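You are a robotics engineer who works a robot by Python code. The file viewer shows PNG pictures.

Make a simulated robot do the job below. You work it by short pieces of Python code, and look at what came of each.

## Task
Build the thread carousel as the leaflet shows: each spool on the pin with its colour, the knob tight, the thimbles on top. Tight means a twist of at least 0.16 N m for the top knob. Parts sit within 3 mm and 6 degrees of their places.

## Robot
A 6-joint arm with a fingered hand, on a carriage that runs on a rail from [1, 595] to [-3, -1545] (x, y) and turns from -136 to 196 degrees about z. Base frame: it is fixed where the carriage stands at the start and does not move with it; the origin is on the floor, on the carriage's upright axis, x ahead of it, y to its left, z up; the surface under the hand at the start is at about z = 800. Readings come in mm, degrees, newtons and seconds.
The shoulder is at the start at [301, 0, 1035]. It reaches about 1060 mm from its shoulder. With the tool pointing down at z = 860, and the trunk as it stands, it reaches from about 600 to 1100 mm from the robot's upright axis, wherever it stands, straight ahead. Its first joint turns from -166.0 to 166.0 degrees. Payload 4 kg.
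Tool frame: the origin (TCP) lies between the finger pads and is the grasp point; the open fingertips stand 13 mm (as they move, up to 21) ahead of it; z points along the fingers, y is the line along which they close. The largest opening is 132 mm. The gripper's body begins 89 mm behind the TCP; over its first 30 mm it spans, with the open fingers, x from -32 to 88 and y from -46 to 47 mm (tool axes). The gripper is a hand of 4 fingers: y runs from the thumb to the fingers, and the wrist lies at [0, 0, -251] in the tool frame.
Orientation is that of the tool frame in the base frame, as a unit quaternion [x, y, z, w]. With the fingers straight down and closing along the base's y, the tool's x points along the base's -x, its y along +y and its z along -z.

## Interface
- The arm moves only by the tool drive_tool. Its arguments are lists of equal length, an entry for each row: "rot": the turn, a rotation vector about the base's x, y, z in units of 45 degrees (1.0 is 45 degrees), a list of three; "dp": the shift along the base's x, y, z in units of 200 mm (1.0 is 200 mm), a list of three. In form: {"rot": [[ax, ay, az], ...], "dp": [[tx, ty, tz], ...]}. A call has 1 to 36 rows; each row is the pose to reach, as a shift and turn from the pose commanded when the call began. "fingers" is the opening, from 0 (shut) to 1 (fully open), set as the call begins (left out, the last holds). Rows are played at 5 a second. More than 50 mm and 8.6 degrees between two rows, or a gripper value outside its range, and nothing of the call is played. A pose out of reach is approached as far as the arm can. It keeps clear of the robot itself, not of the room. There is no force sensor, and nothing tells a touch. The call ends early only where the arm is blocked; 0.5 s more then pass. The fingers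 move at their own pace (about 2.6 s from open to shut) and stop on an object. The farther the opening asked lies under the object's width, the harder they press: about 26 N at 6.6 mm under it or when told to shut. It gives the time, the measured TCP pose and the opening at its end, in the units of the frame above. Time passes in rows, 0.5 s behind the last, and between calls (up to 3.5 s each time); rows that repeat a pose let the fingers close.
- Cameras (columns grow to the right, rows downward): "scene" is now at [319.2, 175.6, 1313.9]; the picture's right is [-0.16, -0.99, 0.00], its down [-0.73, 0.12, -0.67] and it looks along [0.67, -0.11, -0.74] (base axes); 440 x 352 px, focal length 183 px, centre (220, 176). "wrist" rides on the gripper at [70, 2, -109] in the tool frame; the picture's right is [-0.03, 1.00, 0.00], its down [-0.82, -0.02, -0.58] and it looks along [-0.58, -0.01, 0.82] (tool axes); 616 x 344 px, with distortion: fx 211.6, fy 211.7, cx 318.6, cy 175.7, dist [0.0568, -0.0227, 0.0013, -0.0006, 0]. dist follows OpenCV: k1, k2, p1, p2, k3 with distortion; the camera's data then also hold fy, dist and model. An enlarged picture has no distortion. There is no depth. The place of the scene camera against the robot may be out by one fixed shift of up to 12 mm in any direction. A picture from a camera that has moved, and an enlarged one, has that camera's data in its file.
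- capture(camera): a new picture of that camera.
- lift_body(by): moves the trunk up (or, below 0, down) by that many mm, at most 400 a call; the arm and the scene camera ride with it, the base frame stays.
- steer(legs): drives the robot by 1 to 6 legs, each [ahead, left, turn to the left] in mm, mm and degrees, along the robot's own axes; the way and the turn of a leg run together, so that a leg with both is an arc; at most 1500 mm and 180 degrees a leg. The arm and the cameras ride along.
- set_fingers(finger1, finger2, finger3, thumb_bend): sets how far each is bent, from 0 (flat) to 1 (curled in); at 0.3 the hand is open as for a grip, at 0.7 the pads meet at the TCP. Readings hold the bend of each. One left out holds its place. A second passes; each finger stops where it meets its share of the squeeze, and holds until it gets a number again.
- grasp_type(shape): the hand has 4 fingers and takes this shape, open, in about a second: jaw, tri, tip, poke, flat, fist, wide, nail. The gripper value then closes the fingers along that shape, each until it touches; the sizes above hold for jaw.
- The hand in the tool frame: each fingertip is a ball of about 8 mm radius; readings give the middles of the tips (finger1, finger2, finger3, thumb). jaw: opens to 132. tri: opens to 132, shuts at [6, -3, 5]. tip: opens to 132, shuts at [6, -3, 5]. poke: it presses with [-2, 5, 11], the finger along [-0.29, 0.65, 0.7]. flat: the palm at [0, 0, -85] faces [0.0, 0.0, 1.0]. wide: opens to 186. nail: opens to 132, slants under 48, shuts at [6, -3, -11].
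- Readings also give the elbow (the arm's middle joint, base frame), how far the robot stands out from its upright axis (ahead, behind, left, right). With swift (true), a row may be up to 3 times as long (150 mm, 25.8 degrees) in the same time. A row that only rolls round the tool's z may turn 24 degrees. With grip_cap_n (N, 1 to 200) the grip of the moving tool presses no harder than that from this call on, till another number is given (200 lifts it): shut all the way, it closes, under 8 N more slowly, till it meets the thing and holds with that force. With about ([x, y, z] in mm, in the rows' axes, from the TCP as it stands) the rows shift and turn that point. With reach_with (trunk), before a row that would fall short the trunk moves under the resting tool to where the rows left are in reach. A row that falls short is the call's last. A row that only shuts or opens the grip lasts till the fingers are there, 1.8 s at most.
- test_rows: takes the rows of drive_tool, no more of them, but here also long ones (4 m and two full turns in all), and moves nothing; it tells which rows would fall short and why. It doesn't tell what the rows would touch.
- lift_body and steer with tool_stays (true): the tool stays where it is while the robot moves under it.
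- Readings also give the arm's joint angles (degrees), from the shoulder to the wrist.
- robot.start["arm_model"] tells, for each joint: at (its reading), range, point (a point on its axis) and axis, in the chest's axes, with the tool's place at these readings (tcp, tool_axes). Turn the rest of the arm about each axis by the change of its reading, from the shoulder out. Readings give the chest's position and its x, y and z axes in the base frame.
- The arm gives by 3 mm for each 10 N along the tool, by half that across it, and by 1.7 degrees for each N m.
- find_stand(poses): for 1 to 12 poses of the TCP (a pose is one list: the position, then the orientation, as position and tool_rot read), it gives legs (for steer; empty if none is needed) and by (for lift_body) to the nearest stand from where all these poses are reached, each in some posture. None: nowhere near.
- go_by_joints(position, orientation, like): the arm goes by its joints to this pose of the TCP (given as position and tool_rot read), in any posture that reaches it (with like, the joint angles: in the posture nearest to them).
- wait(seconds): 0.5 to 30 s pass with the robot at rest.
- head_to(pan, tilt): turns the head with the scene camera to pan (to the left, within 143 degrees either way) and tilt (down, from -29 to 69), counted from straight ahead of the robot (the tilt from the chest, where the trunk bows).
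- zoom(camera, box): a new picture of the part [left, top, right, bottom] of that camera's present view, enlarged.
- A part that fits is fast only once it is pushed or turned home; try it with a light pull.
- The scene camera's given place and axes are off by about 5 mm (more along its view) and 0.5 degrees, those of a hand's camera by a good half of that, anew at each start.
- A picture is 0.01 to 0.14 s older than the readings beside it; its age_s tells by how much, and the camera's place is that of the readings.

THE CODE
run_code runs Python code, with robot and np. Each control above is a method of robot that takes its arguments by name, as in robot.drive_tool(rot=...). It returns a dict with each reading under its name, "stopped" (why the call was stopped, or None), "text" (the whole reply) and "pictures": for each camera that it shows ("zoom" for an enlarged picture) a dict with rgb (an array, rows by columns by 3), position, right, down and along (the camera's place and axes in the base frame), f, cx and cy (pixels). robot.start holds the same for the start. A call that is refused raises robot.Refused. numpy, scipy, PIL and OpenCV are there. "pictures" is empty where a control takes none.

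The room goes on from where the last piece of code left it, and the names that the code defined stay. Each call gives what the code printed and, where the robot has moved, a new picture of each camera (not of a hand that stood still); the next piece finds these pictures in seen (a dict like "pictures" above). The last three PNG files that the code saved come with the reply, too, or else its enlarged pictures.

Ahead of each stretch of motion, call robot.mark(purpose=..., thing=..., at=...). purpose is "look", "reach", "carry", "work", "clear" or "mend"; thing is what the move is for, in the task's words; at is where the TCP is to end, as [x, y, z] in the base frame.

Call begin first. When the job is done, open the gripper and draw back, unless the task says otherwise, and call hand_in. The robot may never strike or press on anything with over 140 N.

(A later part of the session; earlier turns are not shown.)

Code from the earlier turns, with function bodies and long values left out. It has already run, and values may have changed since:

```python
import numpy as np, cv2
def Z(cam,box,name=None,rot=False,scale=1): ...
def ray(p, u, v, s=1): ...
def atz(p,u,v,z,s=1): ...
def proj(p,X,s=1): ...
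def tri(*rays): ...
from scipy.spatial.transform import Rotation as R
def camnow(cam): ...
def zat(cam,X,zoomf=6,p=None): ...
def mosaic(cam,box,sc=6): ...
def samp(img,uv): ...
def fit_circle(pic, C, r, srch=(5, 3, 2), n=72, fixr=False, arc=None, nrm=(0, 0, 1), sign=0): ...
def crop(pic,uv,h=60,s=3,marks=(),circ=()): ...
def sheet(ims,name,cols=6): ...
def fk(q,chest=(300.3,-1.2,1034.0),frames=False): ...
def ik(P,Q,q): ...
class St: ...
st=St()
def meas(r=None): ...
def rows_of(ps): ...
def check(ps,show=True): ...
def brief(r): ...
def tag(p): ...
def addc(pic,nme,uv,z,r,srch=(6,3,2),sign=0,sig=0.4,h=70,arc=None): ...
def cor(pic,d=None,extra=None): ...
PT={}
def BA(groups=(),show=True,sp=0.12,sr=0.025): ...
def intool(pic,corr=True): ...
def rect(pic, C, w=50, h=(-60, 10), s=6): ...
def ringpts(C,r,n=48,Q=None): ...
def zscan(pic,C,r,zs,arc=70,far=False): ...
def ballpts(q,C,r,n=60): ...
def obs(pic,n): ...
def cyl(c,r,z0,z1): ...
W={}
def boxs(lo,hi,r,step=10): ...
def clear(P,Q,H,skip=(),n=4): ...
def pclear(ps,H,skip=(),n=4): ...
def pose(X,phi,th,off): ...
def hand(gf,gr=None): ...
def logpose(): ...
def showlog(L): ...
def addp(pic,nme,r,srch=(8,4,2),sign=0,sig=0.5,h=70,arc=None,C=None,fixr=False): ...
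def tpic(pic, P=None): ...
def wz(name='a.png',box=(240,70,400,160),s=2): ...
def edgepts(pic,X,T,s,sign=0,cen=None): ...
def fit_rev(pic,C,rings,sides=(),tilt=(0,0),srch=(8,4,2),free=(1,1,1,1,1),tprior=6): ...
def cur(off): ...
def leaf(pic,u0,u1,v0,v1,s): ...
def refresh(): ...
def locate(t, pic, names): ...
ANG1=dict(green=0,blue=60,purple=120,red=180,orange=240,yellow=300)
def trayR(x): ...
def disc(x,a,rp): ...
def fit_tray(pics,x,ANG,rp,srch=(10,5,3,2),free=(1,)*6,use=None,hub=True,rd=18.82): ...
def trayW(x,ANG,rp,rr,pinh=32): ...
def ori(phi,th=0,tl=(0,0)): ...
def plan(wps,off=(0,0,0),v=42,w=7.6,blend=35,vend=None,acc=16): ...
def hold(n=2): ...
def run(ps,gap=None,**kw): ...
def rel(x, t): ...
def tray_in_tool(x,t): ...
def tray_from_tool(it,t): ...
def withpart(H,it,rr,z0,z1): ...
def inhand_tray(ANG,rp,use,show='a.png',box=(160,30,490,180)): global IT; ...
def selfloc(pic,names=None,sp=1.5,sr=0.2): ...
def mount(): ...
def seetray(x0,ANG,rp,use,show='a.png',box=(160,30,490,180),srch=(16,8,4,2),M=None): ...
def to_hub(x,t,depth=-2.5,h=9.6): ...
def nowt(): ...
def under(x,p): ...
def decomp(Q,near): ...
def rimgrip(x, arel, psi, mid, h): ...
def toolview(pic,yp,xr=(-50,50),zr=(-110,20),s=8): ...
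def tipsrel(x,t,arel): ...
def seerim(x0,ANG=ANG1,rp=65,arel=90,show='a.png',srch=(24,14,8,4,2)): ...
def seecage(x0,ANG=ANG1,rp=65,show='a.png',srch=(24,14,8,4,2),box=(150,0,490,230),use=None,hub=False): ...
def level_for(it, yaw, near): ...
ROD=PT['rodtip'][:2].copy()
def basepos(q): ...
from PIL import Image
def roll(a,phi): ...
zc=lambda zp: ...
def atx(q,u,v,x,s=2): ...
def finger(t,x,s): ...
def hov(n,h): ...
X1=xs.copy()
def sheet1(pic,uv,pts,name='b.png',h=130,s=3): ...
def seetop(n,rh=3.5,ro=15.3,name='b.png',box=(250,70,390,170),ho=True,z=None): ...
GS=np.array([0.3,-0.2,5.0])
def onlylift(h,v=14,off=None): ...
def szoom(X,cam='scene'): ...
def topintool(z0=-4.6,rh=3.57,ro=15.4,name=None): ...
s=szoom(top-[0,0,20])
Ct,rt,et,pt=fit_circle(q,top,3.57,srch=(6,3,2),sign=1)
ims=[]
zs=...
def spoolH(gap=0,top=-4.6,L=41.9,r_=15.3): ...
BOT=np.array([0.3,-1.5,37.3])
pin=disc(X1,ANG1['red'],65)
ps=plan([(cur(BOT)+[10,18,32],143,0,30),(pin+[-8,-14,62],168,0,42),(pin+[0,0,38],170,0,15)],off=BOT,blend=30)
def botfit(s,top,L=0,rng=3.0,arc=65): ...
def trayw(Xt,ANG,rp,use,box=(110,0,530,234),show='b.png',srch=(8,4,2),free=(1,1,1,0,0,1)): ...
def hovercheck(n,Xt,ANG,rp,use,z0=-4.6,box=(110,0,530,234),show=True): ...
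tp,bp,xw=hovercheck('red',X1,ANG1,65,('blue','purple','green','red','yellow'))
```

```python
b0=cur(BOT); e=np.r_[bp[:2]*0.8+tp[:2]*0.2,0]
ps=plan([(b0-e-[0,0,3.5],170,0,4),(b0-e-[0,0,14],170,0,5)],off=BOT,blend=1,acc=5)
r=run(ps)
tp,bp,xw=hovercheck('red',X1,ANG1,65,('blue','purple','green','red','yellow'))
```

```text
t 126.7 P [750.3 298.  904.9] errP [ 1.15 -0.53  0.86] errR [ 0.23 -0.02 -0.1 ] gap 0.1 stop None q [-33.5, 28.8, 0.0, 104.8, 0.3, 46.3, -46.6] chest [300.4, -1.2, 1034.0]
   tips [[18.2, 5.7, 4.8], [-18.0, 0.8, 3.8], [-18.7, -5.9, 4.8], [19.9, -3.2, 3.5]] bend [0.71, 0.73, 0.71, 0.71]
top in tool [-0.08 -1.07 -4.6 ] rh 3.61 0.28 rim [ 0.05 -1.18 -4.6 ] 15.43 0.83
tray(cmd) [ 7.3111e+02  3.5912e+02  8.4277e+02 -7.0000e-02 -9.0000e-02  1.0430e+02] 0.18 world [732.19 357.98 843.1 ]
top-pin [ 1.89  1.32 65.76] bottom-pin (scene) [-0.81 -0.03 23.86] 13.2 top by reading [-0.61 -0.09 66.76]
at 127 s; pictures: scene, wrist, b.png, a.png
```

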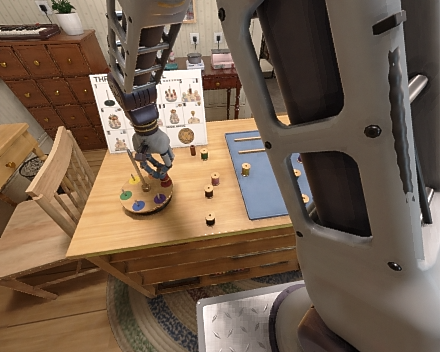

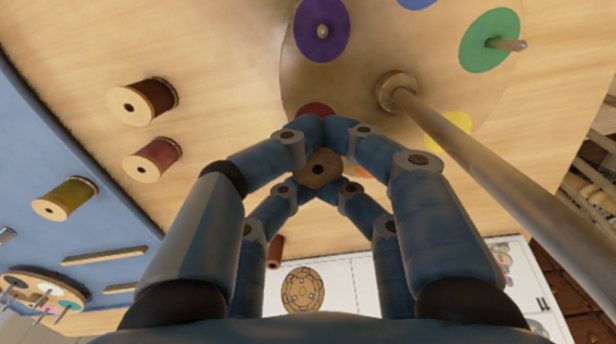

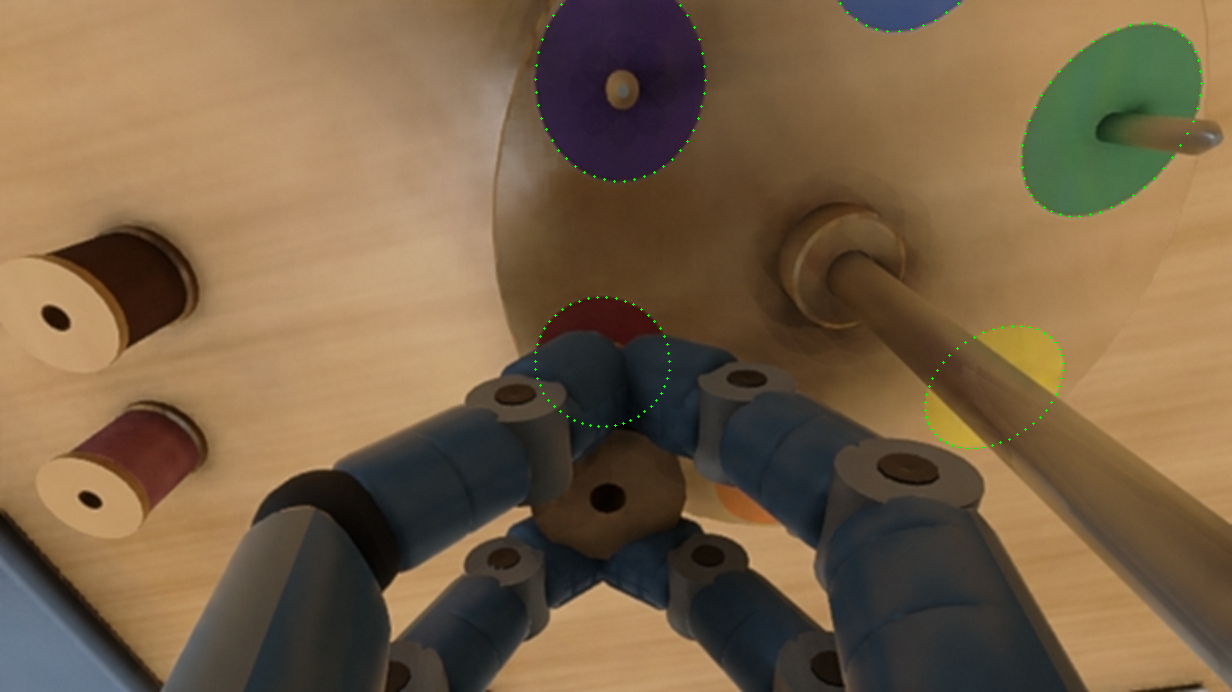

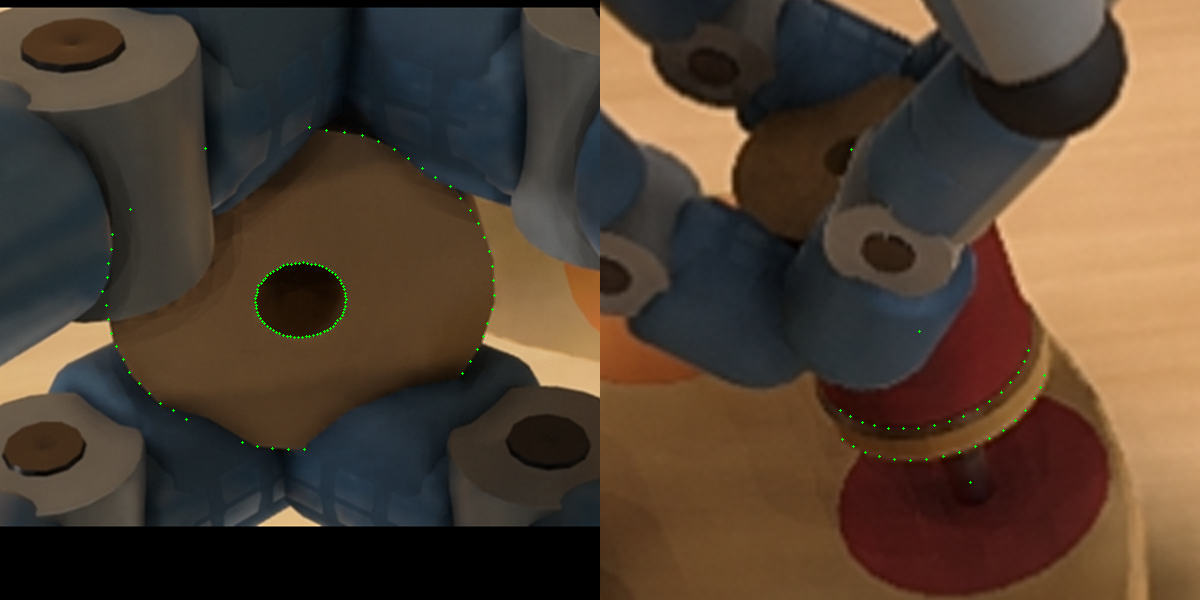

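```python
def trays(Xt,ANG,rp,use,show='a.png',srch=(8,4,2),free=(1,1,1,1,1,1),hub=False):
    s=szoom(Xt[:3]); q=cor(s)
    x,e,mp=fit_tray([q],Xt,ANG,rp,srch=srch,use=[use],hub=hub,free=free); print('tray(scene)',x.round(2),e)
    if show:
        k=2.5; im=cv2.resize(s['rgb'],None,fx=k,fy=k,interpolation=cv2.INTER_CUBIC)
        for p in mp[0]: cv2.circle(im,(int(round(k*(p[0]+.5)-.5)),int(round(k*(p[1]+.5)-.5))),1,(0,255,0),-1)
        Image.fromarray(im).save(show)
    return x
np.set_printoptions(suppress=True)
xn=trays(X1,ANG1,65,('green','blue','purple','red','yellow'))
xw2,_=trayw(xn,ANG1,65,('blue','purple','green','red','yellow'))
print(disc(xn,180,65)+trayR(xn).apply([0,0,28]), disc(X1,180,65))
```

```text
tray(scene) [732.78 359.29 842.88  -0.11  -0.14 104.25] 0.12
tray(cmd) [731.11 359.11 842.84  -0.11  -0.14 104.29] 0.18 world [732.19 357.97 843.17]
[748.71216453 296.34313127 871.04399233] [750.80774702 297.01366583 842.74005743]
at 127 s; pictures: a.png, b.png
```

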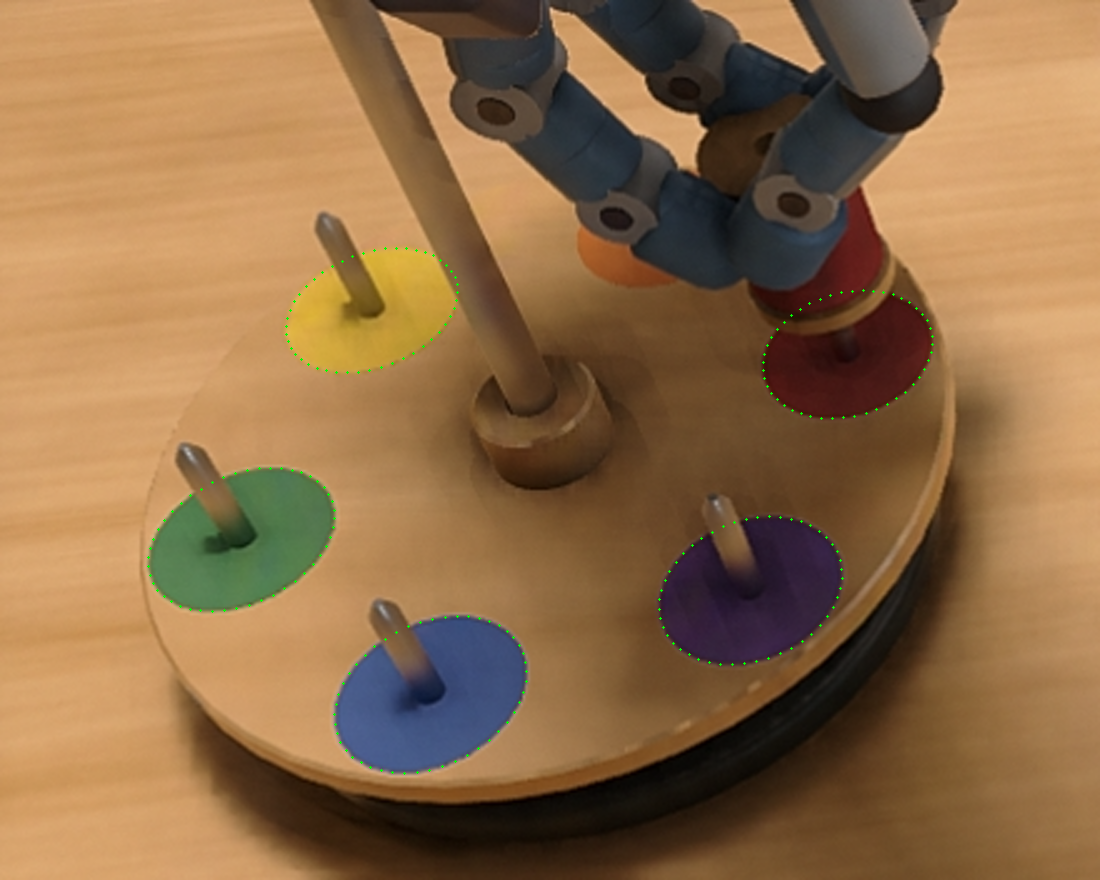

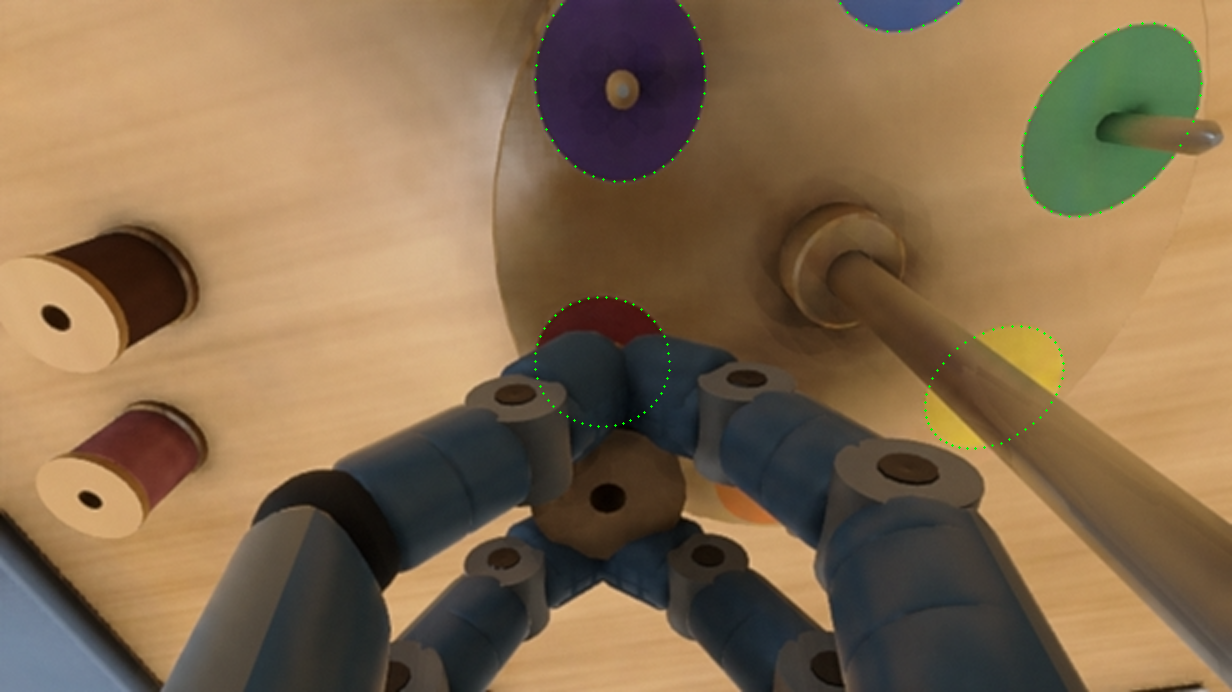

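```python
X1=xn.copy(); b0=cur(BOT)
ps=plan([(b0+[0.2,0,-24.2],192,0,9)],off=BOT,acc=6,w=6)
print(pclear(ps,hand(0),skip=('red',)),clear(ps[-1][0],ps[-1][1],hand(28),skip=('red',)))
r=run(ps)
T,t,i1=topintool(-5.2); xw,_=trayw(X1,ANG1,65,('blue','purple','green','yellow'),show=None)
print('top-pin',(st.P+t['Qt'].apply(T)-disc(xw,180,65)).round(2))
robot.mark(purpose='clear',thing='red spool',at=(st.P+[0,0,40]).round(1).tolist())
r=run(hold(1),gap=28)
z=wz('a.png',box=(220,70,420,230),s=1)
```

```text
[(4.3, 'body', 'rod', 0), (5.6, 'f1', 'rod', 0), (7.4, 'f3', 'pin_red', 8), (7.4, 'th', 'pin_red', 8)] [(6.9, 'f1', 'rod'), (9.7, 'body', 'rod'), (11.9, 'f2', 'rod'), (15.3, 'f3', 'pin_red')]
t 128.9 P [750.4 297.9 880.5] errP [ 1.62 -0.73  0.66] errR [ 0.13 -0.1  -0.41] gap 0.1 stop None q [-33.6, 30.8, 0.0, 105.9, 0.0, 43.2, -68.1] chest [300.4, -1.2, 1034.0]
   tips [[18.2, 5.7, 4.8], [-18.0, 0.8, 3.8], [-18.7, -5.9, 4.8], [19.9, -3.2, 3.5]] bend [0.71, 0.73, 0.71, 0.71]
top in tool [ 0.32 -1.08 -5.2 ] rh 3.58 0.26 rim [ 0.46 -1.2  -5.2 ] 15.37 0.94
tray(cmd) [730.91 358.89 841.8   -0.11  -0.14 104.91] 0.22 world [733.59 359.   842.12]
top-pin [ 1.05  1.43 43.08]
t 130.2 P [750.3 297.8 880.7] errP [ 1.52 -0.83  0.86] errR [ 0.13 -0.1  -0.41] gap 28.3 stop None q [-33.6, 30.7, 0.0, 105.9, 0.0, 43.2, -68.0] chest [300.3, -1.2, 1034.0]
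   tips [[17.4, 21.9, 4.5], [-18.3, 22.1, 4.4], [-17.6, -21.9, 4.2], [18.1, -22.3, 4.8]] bend [0.61, 0.62, 0.61, 0.61]
at 130 s; pictures: scene, wrist, a.png
```

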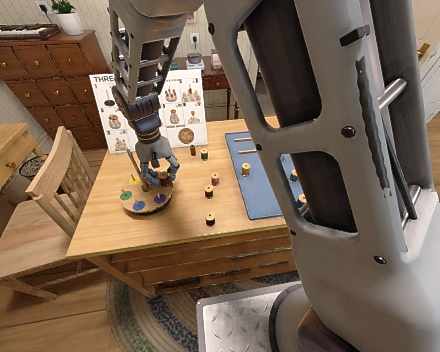

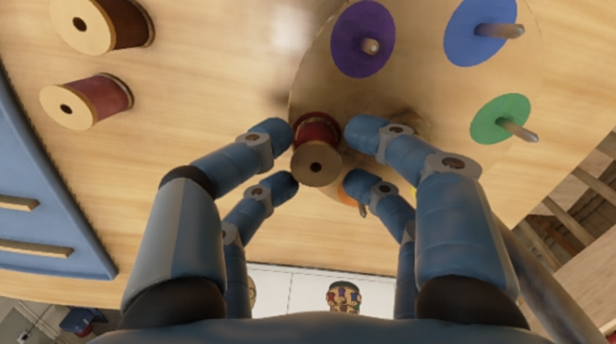

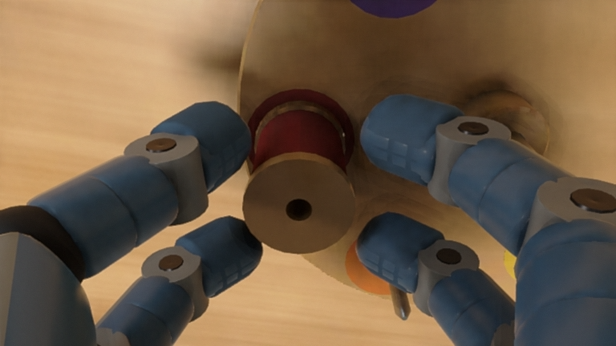

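```python
def placed(n,Xt,ANG,rp):
    c=disc(Xt,ANG[n],rp); W[n]=[cyl(c,15.3,c[2],c[2]+41.9)]; PT[n]=c+[0,0,41.9]
placed('red',X1,ANG1,65)
def scanphi(X,H,skip,phis,off=GS,th=0):
    return [(int(f),)+clear(X-ori(f,th).apply(off),ori(f,th),H,skip=skip,n=1)[0] for f in phis]
for n in['green','yellow','blue','purple','orange']:
    print(n,'pick',scanphi(PT[n]-[0,0,10],hand(28),(n,'table'),range(40,200,15)))
    a=X1[5]+ANG1[n]
    print(n,a,'place',[(d,)+scanphi(disc(X1,ANG1[n],65)+[0,0,32],hand(28),('pin_'+n,'tray1'),[a+d])[0][1:] for d in range(-135,136,15)])
```

```text
green pick [(40, 16.8, 'th', 'sleeveL'), (55, 23.7, 'th', 'sleeveL'), (70, 17.1, 'f1', 'sleeveL'), (85, 10.4, 'f1', 'sleeveL'), (100, 2.0, 'f1', 'sleeveL'), (115, -3.1, 'f1', 'sleeveL'), (130, -1.7, 'f1', 'sleeveL'), (145, 6.0, 'f1', 'sleeveL'), (160, -1.4, 'f2', 'sleeveL'), (175, -3.4, 'f2', 'sleeveL'), (190, 1.2, 'f2', 'sleeveL')]
green 104.25434572886421 place [(-135, 8.5, 'body', 'rod'), (-120, 2.4, 'f1', 'rod'), (-105, 1.9, 'f1', 'rod'), (-90, 10.7, 'f2', 'rod'), (-75, 1.6, 'f2', 'rod'), (-60, 2.3, 'f2', 'rod'), (-45, 8.4, 'body', 'rod'), (-30, 13.4, 'blk', 'rod'), (-15, 4.5, 'blk', 'rod'), (0, 5.9, 'blk', 'rod'), (15, 4.9, 'blk', 'rod'), (30, 14.6, 'blk', 'rod'), (45, 8.1, 'body', 'rod'), (60, 2.2, 'f3', 'rod'), (75, 2.3, 'f3', 'rod'), (90, 10.6, 'th', 'rod'), (105, 2.0, 'th', 'rod'), (120, 3.0, 'th', 'rod'), (135, 9.1, 'body', 'rod')]
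yellow pick [(40, 16.7, 'th', 'rim'), (55, 16.7, 'th', 'rim'), (70, 16.9, 'th', 'rim'), (85, 17.9, 'th', 'rim'), (100, 17.5, 'f1', 'rim'), (115, 16.8, 'f1', 'rim'), (130, 16.7, 'f1', 'rim'), (145, 16.7, 'f1', 'rim'), (160, 16.7, 'f1', 'rim'), (175, 17.0, 'f1', 'rim'), (190, 16.8, 'f2', 'rim')]
yellow 404.2543457288642 place [(-135, 9.0, 'body', 'rod'), (-120, 2.9, 'f1', 'rod'), (-105, 2.2, 'f1', 'rod'), (-90, 11.1, 'f1', 'rod'), (-75, 2.1, 'f2', 'rod'), (-60, 2.6, 'f2', 'rod'), (-45, 8.6, 'body', 'rod'), (-30, 13.9, 'blk', 'rod'), (-15, 5.0, 'blk', 'rod'), (0, 6.4, 'blk', 'rod'), (15, 5.2, 'blk', 'rod'), (30, 14.7, 'blk', 'rod'), (45, 8.6, 'body', 'rod'), (60, 2.7, 'f3', 'rod'), (75, 2.6, 'f3', 'rod'), (90, 11.1, 'th', 'rod'), (105, 2.5, 'th', 'rod'), (120, 3.3, 'th', 'rod'), (135, 9.3, 'body', 'rod')]
blue pick [(40, 15.1, 'f2', 'th0'), (55, 14.6, 'f2', 'th0'), (70, 16.7, 'f3', 'rim'), (85, 16.7, 'f3', 'rim'), (100, 16.7, 'f3', 'rim'), (115, 16.7, 'th', 'rim'), (130, 16.7, 'th', 'rim'), (145, 15.3, 'f3', 'th0'), (160, 14.9, 'f3', 'th0'), (175, 16.7, 'th', 'rim'), (190, 16.7, 'f1', 'rim')]
blue 164.25434572886422 place [(-135, 8.2, 'body', 'rod'), (-120, 2.1, 'f1', 'rod'), (-105, 1.4, 'f1', 'rod'), (-90, 10.5, 'f1', 'rod'), (-75, 1.2, 'f2', 'rod'), (-60, 1.8, 'f2', 'rod'), (-45, 7.8, 'body', 'rod'), (-30, 13.3, 'blk', 'rod'), (-15, 4.1, 'blk', 'rod'), (0, 5.5, 'blk', 'rod'), (15, 4.4, 'blk', 'rod'), (30, 14.1, 'blk', 'rod'), (45, 7.7, 'body', 'rod'), (60, 1.8, 'f3', 'rod'), (75, 1.8, 'f3', 'rod'), (90, 10.4, 'th', 'rod'), (105, 1.6, 'th', 'rod'), (120, 2.5, 'th', 'rod'), (135, 8.5, 'body', 'rod')]
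purple pick [(40, 15.7, 'f2', 'hub3plate'), (55, 14.0, 'f2', 'hub3plate'), (70, 14.3, 'f2', 'hub3plate'), (85, 16.9, 'f2', 'hub3plate'), (100, 21.6, 'f2', 'hub3plate'), (115, 24.3, 'f3', 'hub3plate'), (130, 18.9, 'f3', 'hub3plate'), (145, 15.4, 'f3', 'hub3plate'), (160, 14.1, 'f3', 'hub3plate'), (175, 15.0, 'f3', 'hub3plate'), (190, 17.7, 'f3', 'hub3plate')]
purple 224.25434572886422 place [(-135, 4.4, 'f2', 'red'), (-120, 2.3, 'f1', 'rod'), (-105, 1.2, 'f1', 'rod'), (-90, 10.1, 'f1', 'rod'), (-75, 1.4, 'f2', 'rod'), (-60, 1.6, 'f2', 'rod'), (-45, 7.6, 'body', 'rod'), (-30, 13.6, 'f3', 'red'), (-15, 4.1, 'blk', 'rod'), (0, 3.1, 'f3', 'red'), (15, 4.2, 'blk', 'rod'), (30, 10.9, 'th', 'red'), (45, 4.7, 'th', 'red'), (60, 2.0, 'f3', 'rod'), (75, 1.6, 'f3', 'rod'), (90, 10.8, 'f3', 'rod'), (105, 1.7, 'th', 'rod'), (120, 2.3, 'th', 'rod'), (135, 8.3, 'body', 'rod')]
orange pick [(40, 14.0, 'f3', 'hub3plate'), (55, 15.8, 'f3', 'hub3plate'), (70, 16.8, 'f2', 'rim'), (85, 17.2, 'th', 'hub3plate'), (100, 14.8, 'th', 'hub3plate'), (115, 14.1, 'th', 'hub3plate'), (130, 15.7, 'th', 'hub3plate'), (145, 16.7, 'f3', 'rim'), (160, 16.7, 'f3', 'rim'), (175, 17.0, 'f3', 'rim'), (190, 16.8, 'th', 'rim')]
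orange 344.2543457288642 place [(-135, 9.2, 'body', 'rod'), (-120, 3.1, 'f1', 'rod'), (-105, 2.0, 'f1', 'rod'), (-90, 10.8, 'f1', 'rod'), (-75, 2.2, 'f2', 'rod'), (-60, 2.4, 'f2', 'rod'), (-45, 4.5, 'f1', 'red'), (-30, 10.7, 'f1', 'red'), (-15, 4.5, 'f2', 'red'), (0, 3.0, 'f2', 'red'), (15, 5.1, 'blk', 'rod'), (30, 13.6, 'f2', 'red'), (45, 8.8, 'body', 'rod'), (60, 2.9, 'f3', 'rod'), (75, 2.5, 'f3', 'rod'), (90, 11.5, 'f3', 'rod'), (105, 2.6, 'th', 'rod'), (120, 3.1, 'th', 'rod'), (135, 4.8, 'f3', 'red')]
at 130 s; pictures: none, as the robot has not moved
```

```python
def radial(X):
    d=np.array([X[0]-300,X[1],0.]); return d/np.linalg.norm(d)
def around(az,rr,z): return np.array([ROD[0]+rr*np.cos(np.radians(az)),ROD[1]+rr*np.sin(np.radians(az)),z])
def go(wps,H,skip,minc=2.0,off=None,gap=None,dry=False,blend=35,**kw):
    off=GS if off is None else off
    ps=plan(wps,off=off,blend=blend,**{k:kw.pop(k) for k in('acc','w','v','vend') if k in kw}); Qs=check(ps)
    # clearance also between rows
    dn=[]; pv=(st.P,st.Q)
    for p in ps:
        for u in(1/3,2/3,1): dn.append((pv[0]+(p[0]-pv[0])*u,R.from_rotvec((p[1]*pv[1].inv()).as_rotvec()*u)*pv[1]))
        pv=p
    c=pclear(dn,H,skip=skip,n=5); print(c)
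    assert c[0][0]>=minc,'too close'
    if dry: return ps
    r=run(ps,gap=gap,**kw); assert not r['stopped']; return r
def hoverpt(n,h=38): return PT[n]+[0,0,h]-1.3*radial(PT[n])
robot.mark(purpose='reach',thing='green spool',at=(PT['green']-[0,0,5]).round(1).tolist())
c0=cur(GS)
r=go([(c0+[0,0,30],192,0,15),(c0+[14,-45,58],195,0,35),(hoverpt('green',80),222,0,42),(hoverpt('green'),224,0,22)],hand(28),('pin_red',))
C,t=seetop('green')
```

```text
10 rows; end q [ -14.   39.   89.    0.   52. -120.] margins [130.  79.  42. 164.  60.  52.] max step 10.0
[(2.4, 'th', 'red', 0), (3.0, 'f3', 'red', 0), (5.9, 'f1', 'red', 0), (6.5, 'f2', 'red', 0), (6.9, 'f1', 'rod', 0)]
t 132.6 P [898.2 152.  886.7] errP [-0.1  -0.17  0.6 ] errR [-0.06 -0.15  0.16] gap 28.2 stop None q [-14.3, 38.8, 0.0, 89.6, 0.0, 51.5, -119.7] chest [300.3, -1.2, 1034.0]
   tips [[17.4, 21.9, 4.5], [-18.3, 22.1, 4.4], [-17.6, -21.9, 4.2], [18.1, -22.3, 4.8]] bend [0.61, 0.62, 0.61, 0.62]
green hole [898.76 151.07 843.29] 3.6 0.07 rim [898.75 151.1  843.29] 15.45 0.16 world [899.34 151.48 843.1 ] in tool [ 0.48 -1.1  42.81] tilt [ 0.03 -0.06  0.07]
at 133 s; pictures: scene, wrist, b.png
```

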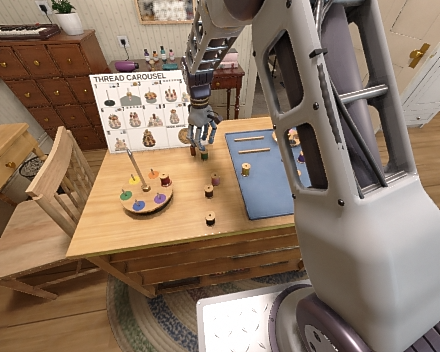

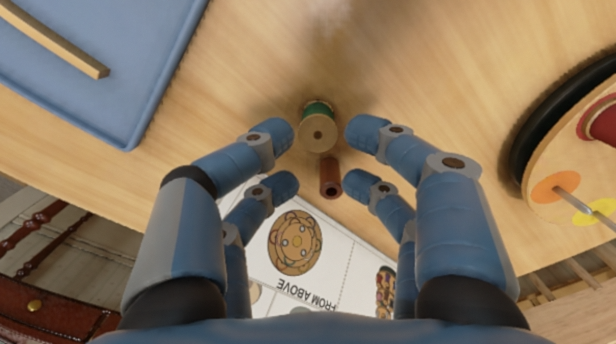

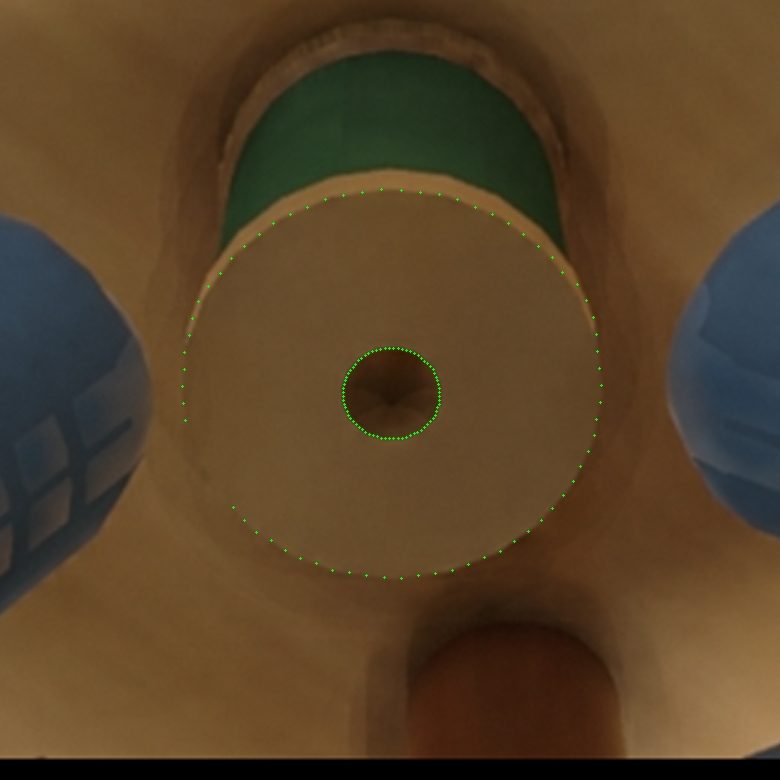

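```python
GS=np.array([0.3,-0.7,5.0])
def grab(n,C,depth=10,cap=12,rh=3.58,ro=15.4):
    ph=st.phi
    r=run(plan([(C+[0,0,14],ph,0,20),(C+[0,0,-depth],ph,0,12)],off=GS,blend=12,acc=10))
    C2,t=seetop(n,rh=rh,ro=ro,box=(240,90,400,230),name=None); T=t['Qt'].inv().apply(C2-st.P)
    e=np.hypot(*(T[:2]-GS[:2])); assert e<3,'off centre'
    if e>0.9:
        p=plan([(np.r_[cur(GS)[:2]+0.75*(C2[:2]-cur(GS)[:2]),cur(GS)[2]],ph,0)],off=GS)[-1:]*5
    else: p=hold(1)
    r=run(p,gap=0,grip_cap_n=cap)
    return T[2]
z0=grab('green',C)
T,t,i1=topintool(z0-0.3); Image.fromarray(i1).save('a.png')
assert np.hypot(T[0],T[1]+0.7)<2
BOT=np.r_[T[:2],z0-0.3+41.9]
def pinhover(n,Xt,ANG,rp,h=38):
    p=disc(Xt,ANG[n],rp); return p+[0,0,h]-1.3*radial(p)
robot.mark(purpose='carry',thing='green spool',at=(disc(X1,ANG1['green'],65)+[0,0,37]).round(1).tolist())
b0=cur(BOT); ph_=pinhover('green',X1,ANG1,65)
wps=[(b0+[0,0,55],224,0,30),(around(0,140,900),215,0),(around(45,140,902),205,0),(around(85,125,902),197,0),(ph_+[0,6,18],194,0,30),(ph_,194,0,14)]
ps=go(wps,spoolH(),('green','table'),off=BOT,dry=True)
```

```text
t 133.9 P [899.4 151.  838.5] errP [ 0.91 -0.78  0.21] errR [-0.11 -0.04 -0.06] gap 28.2 stop None q [-14.2, 42.6, 0.0, 90.8, -0.1, 46.5, -119.8] chest [300.4, -1.2, 1034.0]
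   tips [[17.4, 21.9, 4.5], [-18.3, 22.1, 4.4], [-17.6, -21.9, 4.2], [18.1, -22.3, 4.8]] bend [0.61, 0.62, 0.61, 0.62]
green hole [897.32 151.12 844.29] 3.53 0.05 rim [897.33 151.16 844.29] 15.19 0.17 world [898.32 149.94 843.1 ] in tool [ 1.31  0.33 -6.  ] tilt [-0.06 -0.02 -0.04]
t 135.4 P [897.6 151.4 839. ] errP [ 0.19 -0.42  0.71] errR [-0.06 -0.15 -0.06] gap 4.9 stop None q [-14.2, 42.5, 0.0, 91.0, -0.1, 46.4, -119.8] chest [300.4, -1.2, 1034.0]
   tips [[18.0, 7.1, 3.4], [-17.6, 5.0, 3.4], [-17.1, -6.3, 3.2], [20.2, -5.9, 2.6]] bend [0.71, 0.72, 0.71, 0.69]
top in tool [ 0.42 -0.2  -6.3 ] rh 3.65 0.17 rim [ 0.35 -0.11 -6.3 ] 15.5 0.39
16 rows; end q [-45.  34.  93.   0.  53. -59.] margins [117.  72.  54. 164.  48.  52.] max step 7.2
[(8.5, 'part', 'pin_green', 47), (13.0, 'body', 'rod', 47), (16.5, 'f3', 'rod', 47), (17.0, 'th', 'rod', 47), (18.2, 'f2', 'sleeveL', 0)]
at 135 s; pictures: scene, wrist, a.png
```

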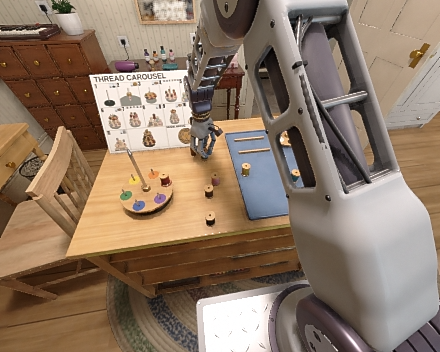

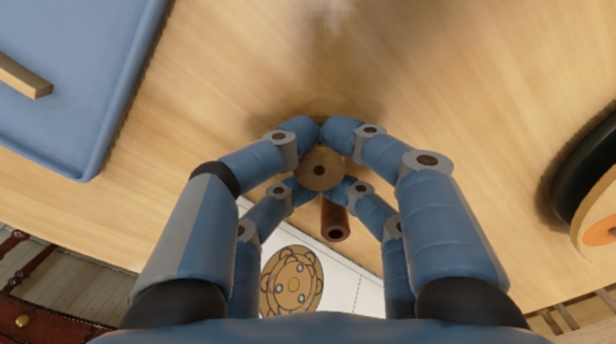

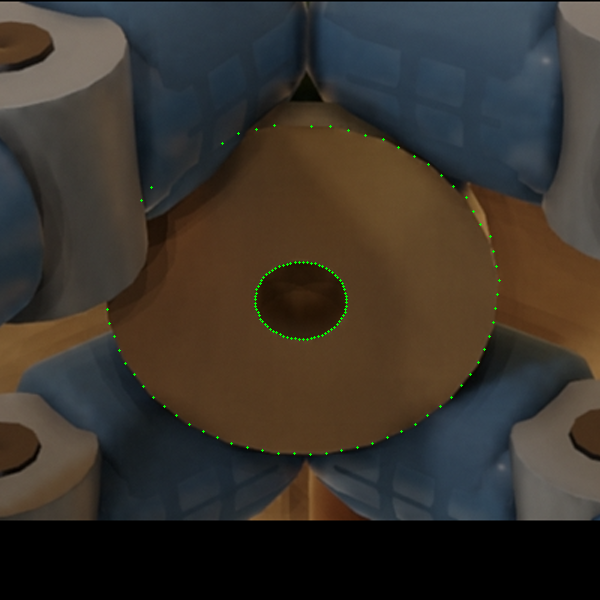

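```python
def fit3(t,C,rh,ro):
    C1,r1,e1,p1=fit_circle(t,C,rh,srch=(16,8,3,2),sign=1)
    C2,r2,e2,p2=fit_circle(t,C1,ro*r1/rh if abs(r1/rh-1)<0.03 else ro,srch=(5,3,2,1.5))
    k=(ro/r2)*0.75+(rh/r1)*0.25
    return t['position']+(C1-t['position'])*k,(round(rh/r1,3),round(ro/r2,3),round(e1,2),round(e2,2)),[p1,p2]
def topintool(z0=-5,rh=3.58,ro=15.42):
    zp=wz(None,(268,130,370,200)); t=tpic(zp); C,info,pts=fit3(t,st.P+t['Qt'].apply([0.3,-0.5,z0]),rh,ro)
    T=t['Qt'].inv().apply(C-st.P); print('top in tool',T.round(2),info)
    return T,t,crop(zp,proj(t,C)[0],200,1.5,pts)
def seetop(n,rh=3.58,ro=15.42,name='b.png',box=(250,70,390,170)):
    zp=wz(None,box); t=tpic(zp); d=t['position']-cor(zp)['position']
    C,info,pts=fit3(t,PT[n]+d,rh,ro)
    print(n,'cmd',C.round(2),info,'world',(C-d).round(2),'in tool',t['Qt'].inv().apply(C-st.P).round(2))
    if name: sheet1(zp,proj(t,C)[0],np.vstack(pts),name)
    return C,t
T,t,i1=topintool(-6.3)
BOT=np.r_[T[:2],T[2]+41.9]
r=go(wps,spoolH(),('green','table'),off=BOT)
def hovercheck(n,Xt,ANG,rp,use,z0=-5,box=(110,0,530,234)):
    T,t,i1=topintool(z0)
    xw,tt=trayw(Xt,ANG,rp,use,box)
    topc=st.P+t['Qt'].apply(T); pinc=disc(xw,ANG[n],rp); pinw=disc(np.r_[Xt[:5],xw[5]],ANG[n],rp)
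    topw=topc-pinc+pinw
    s=szoom(topw-[0,0,30]); q=cor(s); B,sc,pts=botfit(s,topw)
    print('top-pin',(topc-pinc).round(2),'bottom-pin (scene)',(B-pinw).round(2),round(sc,1),'top by reading',(meas()[0]+t['Qt'].apply(T)-pinw).round(2))
    sheet([i1,crop(s,proj(q,topw-[0,0,30])[0],75,4,[pts,proj(q,[pinw+[0,0,32],pinw,topw])])],'a.png')
    return topc-pinc,B-pinw,xw
X1=trays(X1,ANG1,65,('green','blue','purple'),show=None)
tp,bp,xw=hovercheck('green',X1,ANG1,65,('blue','purple','green'),z0=T[2])
```

```text
top in tool [ 1.1  -0.18 -7.31] (np.float64(0.98), np.float64(0.994), 0.16, 0.4)
16 rows; end q [-45.  34.  93.   0.  53. -59.] margins [117.  72.  54. 164.  48.  52.] max step 7.3
[(7.5, 'part', 'pin_green', 47), (13.0, 'body', 'rod', 47), (16.6, 'th', 'rod', 47), (16.9, 'f3', 'rod', 47), (18.1, 'f2', 'sleeveL', 1)]
t 139.1 P [717.2 424.8 914.3] errP [ 0.32  3.   -1.  ] errR [0.19 0.37 0.01] gap 3.6 stop None q [-45.4, 34.1, 0.0, 93.3, 0.3, 52.6, -58.8] chest [300.3, -1.2, 1034.0]
   tips [[18.0, 7.1, 3.4], [-17.9, 3.9, 3.8], [-17.1, -6.3, 3.2], [20.4, -5.9, 4.0]] bend [0.71, 0.72, 0.71, 0.7]
tray(scene) [732.77 359.03 842.96  -0.12  -0.13 104.87] 0.12
top in tool [ 1.21 -0.51 -7.77] (np.float64(0.986), np.float64(0.999), 0.12, 0.37)
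tray(cmd) [732.34 356.96 843.09  -0.12  -0.13 104.93] 0.12 world [733.67 359.16 843.8 ]
top-pin [ 0.26  1.22 80.15] bottom-pin (scene) [ 0.11  0.62 38.25] 14.4 top by reading [ 0.15  2.15 79.28]
at 139 s; pictures: scene, wrist, b.png, a.png
```

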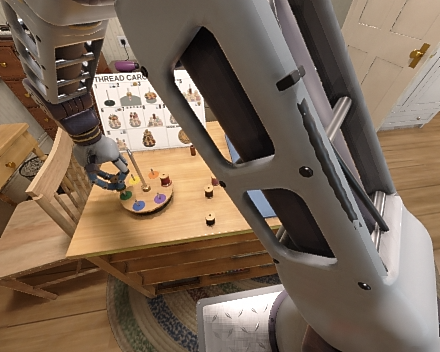

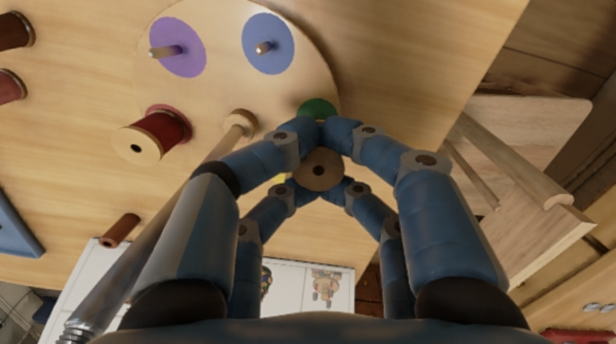

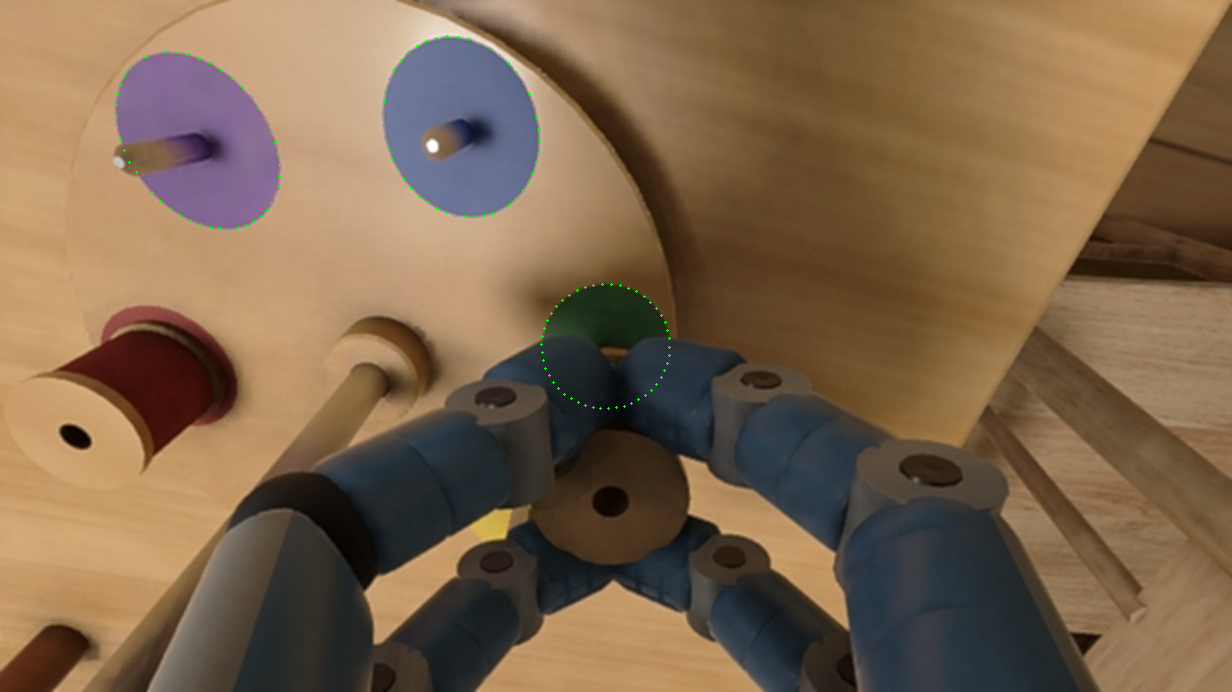

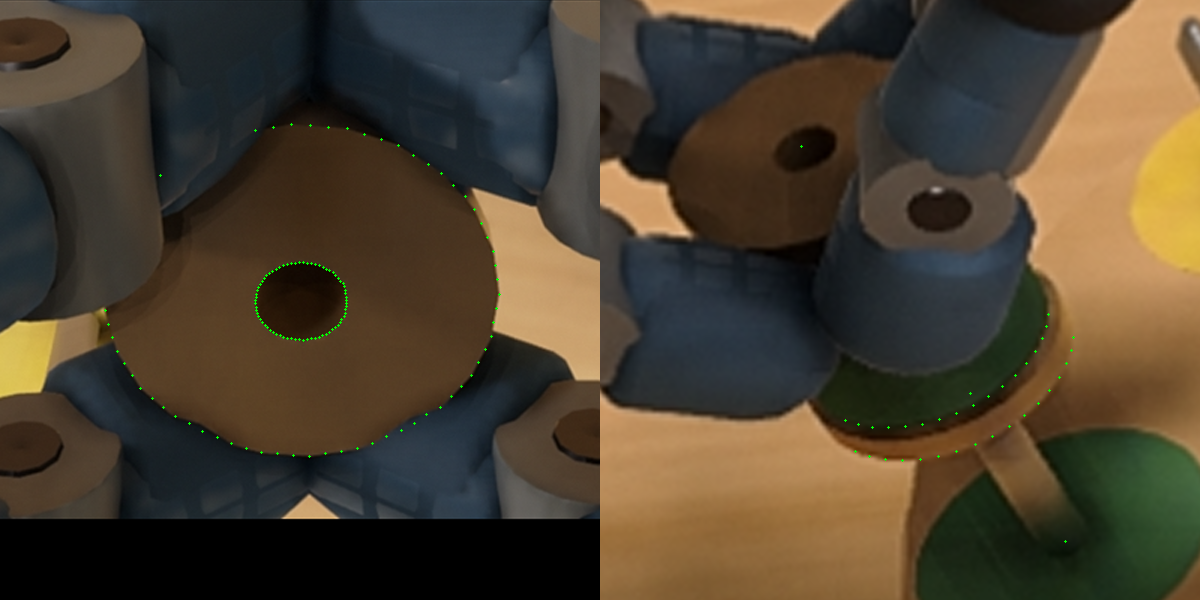

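```python
def insert(n,tp,bp,Xt,ANG,rp,use,z0,rest=0.5,k=0.8):
    b0=cur(BOT); e=np.r_[k*(bp[:2]*0.7+tp[:2]*0.3),0]; h=bp[2]
    assert np.hypot(*e[:2])<3.2
    ps=plan([(b0-e-[0,0,h-34],st.phi,st.th,4,st.tl),(b0-e-[0,0,h-25],st.phi,st.th,5,st.tl),(b0-e-[0,0,h-rest],st.phi,st.th,10,st.tl)],off=BOT,blend=1.5,acc=5,vend=1)
    r=run(ps); assert not r['stopped']
    T,t,i1=topintool(z0); xw,_=trayw(Xt,ANG,rp,use,show='b.png')
    d=st.P+t['Qt'].apply(T)-disc(xw,ANG[n],rp); print('top-pin',d.round(2))
    return d
d=insert('green',tp,bp,X1,ANG1,65,('blue','purple'),-7.5)
assert d[2]<44 and np.hypot(*d[:2])<2.5
robot.mark(purpose='clear',thing='green spool',at=(st.P+[0,0,40]).round(1).tolist())
r=run(hold(1),gap=28)
placed('green',X1,ANG1,65)
c0=cur(GS)
wps=[(c0+[0,0,32],194,0,15),(around(100,115,925),192,0,35),(around(50,135,930),185,0),(around(0,135,932),175,0),(hoverpt('yellow',85),160,0,42),(hoverpt('yellow'),160,0,22)]
ps=go(wps,hand(28),('pin_green',),dry=True,minc=1)
wps2=[(c0+[0,0,32],194,0,15),(around(112,115,925),192,0,35),(around(165,130,930),185,0),(around(220,135,932),175,0),(hoverpt('yellow',85),160,0,42),(hoverpt('yellow'),160,0,22)]
ps=go(wps2,hand(28),('pin_green',),dry=True,minc=-100)
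```

```text
t 140.8 P [717.6 421.4 878.8] errP [0.84 0.24 1.25] errR [0.2  0.26 0.01] gap 2.3 stop None q [-45.2, 36.7, 0.0, 95.1, 0.3, 48.2, -59.1] chest [300.3, -1.2, 1034.0]
   tips [[17.5, 8.2, 3.9], [-18.2, 5.2, 2.1], [-17.1, -6.3, 3.2], [20.4, -5.9, 4.0]] bend [0.71, 0.72, 0.71, 0.71]
top in tool [ 1.15 -0.26 -7.08] (np.float64(0.994), np.float64(1.007), 0.13, 0.47)
tray(cmd) [731.55 358.26 842.28  -0.12  -0.13 104.13] 0.16 world [732.82 358.78 843.41]
top-pin [ 0.06 -0.68 42.52]
t 141.9 P [717.6 421.1 878.5] errP [ 0.84 -0.06  0.95] errR [0.19 0.37 0.01] gap 28.9 stop None q [-45.2, 36.8, 0.0, 95.1, 0.3, 48.2, -59.1] chest [300.3, -1.2, 1034.0]
   tips [[18.2, 21.9, 5.6], [-18.1, 23.5, 4.2], [-18.2, -23.4, 4.9], [18.2, -22.2, 4.9]] bend [0.61, 0.61, 0.61, 0.61]
20 rows; end q [ -1.  24. 116.   0.  40. -69.] margins [116.  73.  31. 164.  49. 103.] max step 7.3
[(3.5, 'f1', 'green', 0), (4.1, 'f2', 'green', 0), (4.8, 'th', 'green', 0), (5.4, 'f3', 'green', 0), (10.2, 'f3', 'rod', 0)]
19 rows; end q [ -1.  24. 116.   0.  40. -69.] margins [113.  82.  23. 164.  61. 103.] max step 7.9
[(3.5, 'f1', 'green', 0), (4.1, 'f2', 'green', 0), (4.8, 'th', 'green', 0), (5.4, 'f3', 'green', 0), (10.2, 'f3', 'rod', 0)]
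at 142 s; pictures: scene, wrist, b.png
```

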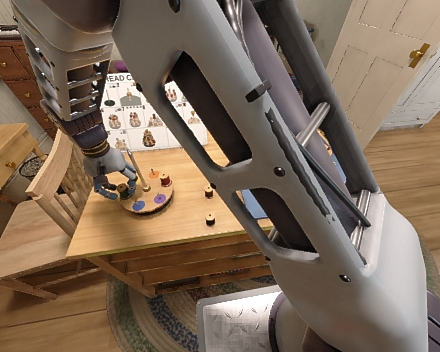

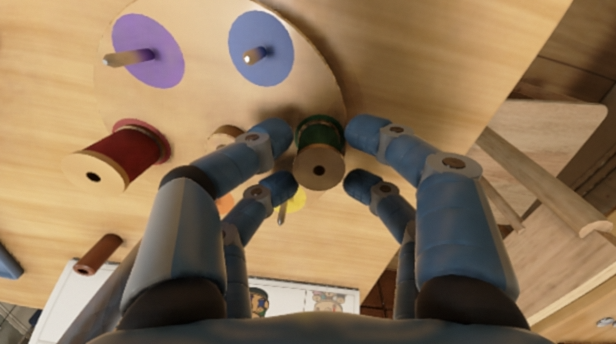

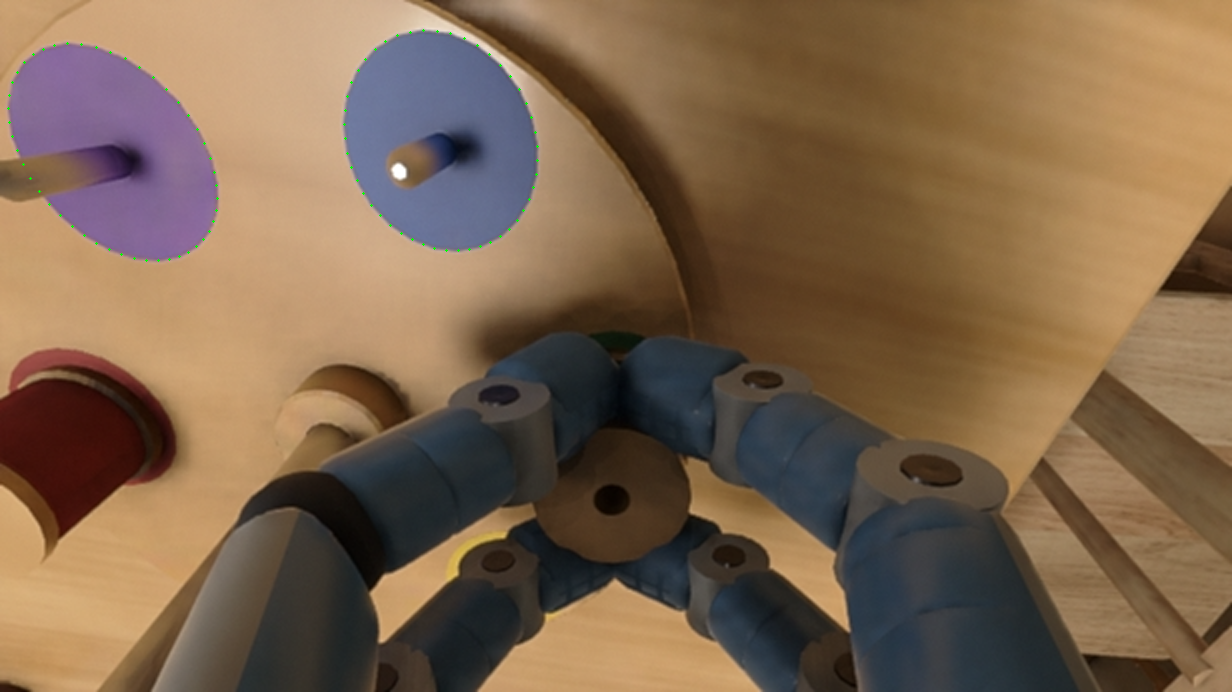

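```python
def grab(n,C,depth=10,cap=12,rh=3.58,ro=15.42):
    ph=st.phi
    r=run(plan([(C+[0,0,14],ph,0,20),(C+[0,0,-depth],ph,0,12)],off=GS,blend=12,acc=10))
    C2,t=seetop(n,rh=rh,ro=ro,box=(240,90,400,230),name=None); T=t['Qt'].inv().apply(C2-st.P)
    e=np.hypot(*(T[:2]-GS[:2])); assert e<3,'off centre'
    if e>1.3: p=plan([(np.r_[cur(GS)[:2]+0.8*(C2[:2]-cur(GS)[:2]),cur(GS)[2]],ph,0)],off=GS)[-1:]*5
    else: p=hold(1)
    r=run(p,gap=0,grip_cap_n=cap)
    return T[2]
GS=np.array([0.6,-0.5,5.0])
robot.mark(purpose='reach',thing='blue spool',at=(PT['blue']-[0,0,5]).round(1).tolist())
wps=[(c0+[0,0,32],194,0,15),(around(112,115,925),192,0,35),(around(160,125,930),180,0),(around(205,125,932),165,0),(hoverpt('blue',85),110,0,42),(hoverpt('blue'),110,0,22)]
r=go(wps,hand(28),('pin_green',))
C,t=seetop('blue',name=None)
z0=grab('blue',C)
T,t,i1=topintool(z0-1); Image.fromarray(i1).save('a.png')
assert np.hypot(T[0]-0.5,T[1]+0.7)<2.2
BOT=np.r_[T[:2],T[2]+41.9]
X1=trays(X1,ANG1,65,('blue','purple','yellow','orange'),show='b.png')
b0=cur(BOT); ph_=pinhover('blue',X1,ANG1,65)
wps=[(b0+[0,0,62],110,0,30),(around(215,135,900),128,0),(around(180,105,902),134,0,35),(ph_+[-3,0,18],134,0,25),(ph_,134,0,14)]
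ps=go(wps,spoolH(),('blue','table'),off=BOT,dry=True,minc=-100)
```

```text
21 rows; end q [ 23.  10. 139.  -0.  31. -43.] margins [113.  82.   7. 164.  61. 113.] max step 8.0
[(3.3, 'f1', 'green', 2), (4.1, 'f2', 'green', 0), (4.8, 'th', 'green', 0), (5.4, 'f3', 'green', 0), (10.1, 'th', 'rod', 2)]
t 146.5 P [ 614.1 -134.5  892.2] errP [ 0.92 -0.01 -0.03] errR [-0.09  0.07 -0.05] gap 27.6 stop None q [23.2, 10.0, 0.0, 138.9, -0.1, 31.1, -43.1] chest [300.4, -1.2, 1034.0]
   tips [[18.0, 21.7, 5.5], [-18.2, 22.2, 5.5], [-18.0, -22.5, 5.6], [18.4, -22.4, 4.8]] bend [0.61, 0.62, 0.62, 0.61]
blue cmd [ 612.1  -135.46  848.78] (np.float64(1.007), np.float64(1.004), 0.06, 0.1) world [ 613.14 -135.79  848.56] in tool [-0.57 -1.22 43.46]
t 148.0 P [ 613.1 -134.9  844.7] errP [0.32 0.95 0.92] errR [-0.09  0.07 -0.05] gap 27.6 stop None q [23.3, 16.8, 0.0, 140.9, -0.2, 22.3, -43.1] chest [300.4, -1.2, 1034.0]
   tips [[18.0, 21.7, 5.5], [-18.2, 22.2, 5.5], [-18.0, -22.5, 5.6], [18.4, -22.4, 4.8]] bend [0.61, 0.62, 0.62, 0.61]
blue cmd [ 612.61 -136.3   848.14] (np.float64(1.007), np.float64(0.996), 0.08, 0.12) world [ 613.52 -134.16  849.36] in tool [-0.36 -0.31 -4.36]
t 149.3 P [ 613.  -134.9  844.7] errP [0.22 0.95 0.92] errR [-0.09  0.07 -0.05] gap 0.0 stop None q [23.3, 16.8, 0.0, 140.9, -0.2, 22.3, -43.0] chest [300.3, -1.2, 1034.0]
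   tips [[18.9, 8.7, 6.8], [-17.8, 9.7, 7.4], [-18.0, -9.2, 7.0], [19.4, -7.2, 5.8]] bend [0.69, 0.69, 0.69, 0.7]
top in tool [ 0.19  0.21 -4.64] (np.float64(0.999), np.float64(1.009), 0.14, 0.23)
tray(scene) [733.22 358.76 842.56  -0.03  -0.09 104.01] 0.11
18 rows; end q [-46.  26. 106.   0.  47.   2.] margins [117.  88.   5. 164.  67. 129.] max step 7.3
[(3.8, 'part', 'rim', 0), (9.5, 'part', 'pin_blue', 53), (17.3, 'blk', 'rod', 53), (17.6, 'body', 'rod', 53), (20.6, 'f2', 'rod', 53)]
at 149 s; pictures: scene, wrist, a.png, b.png
```

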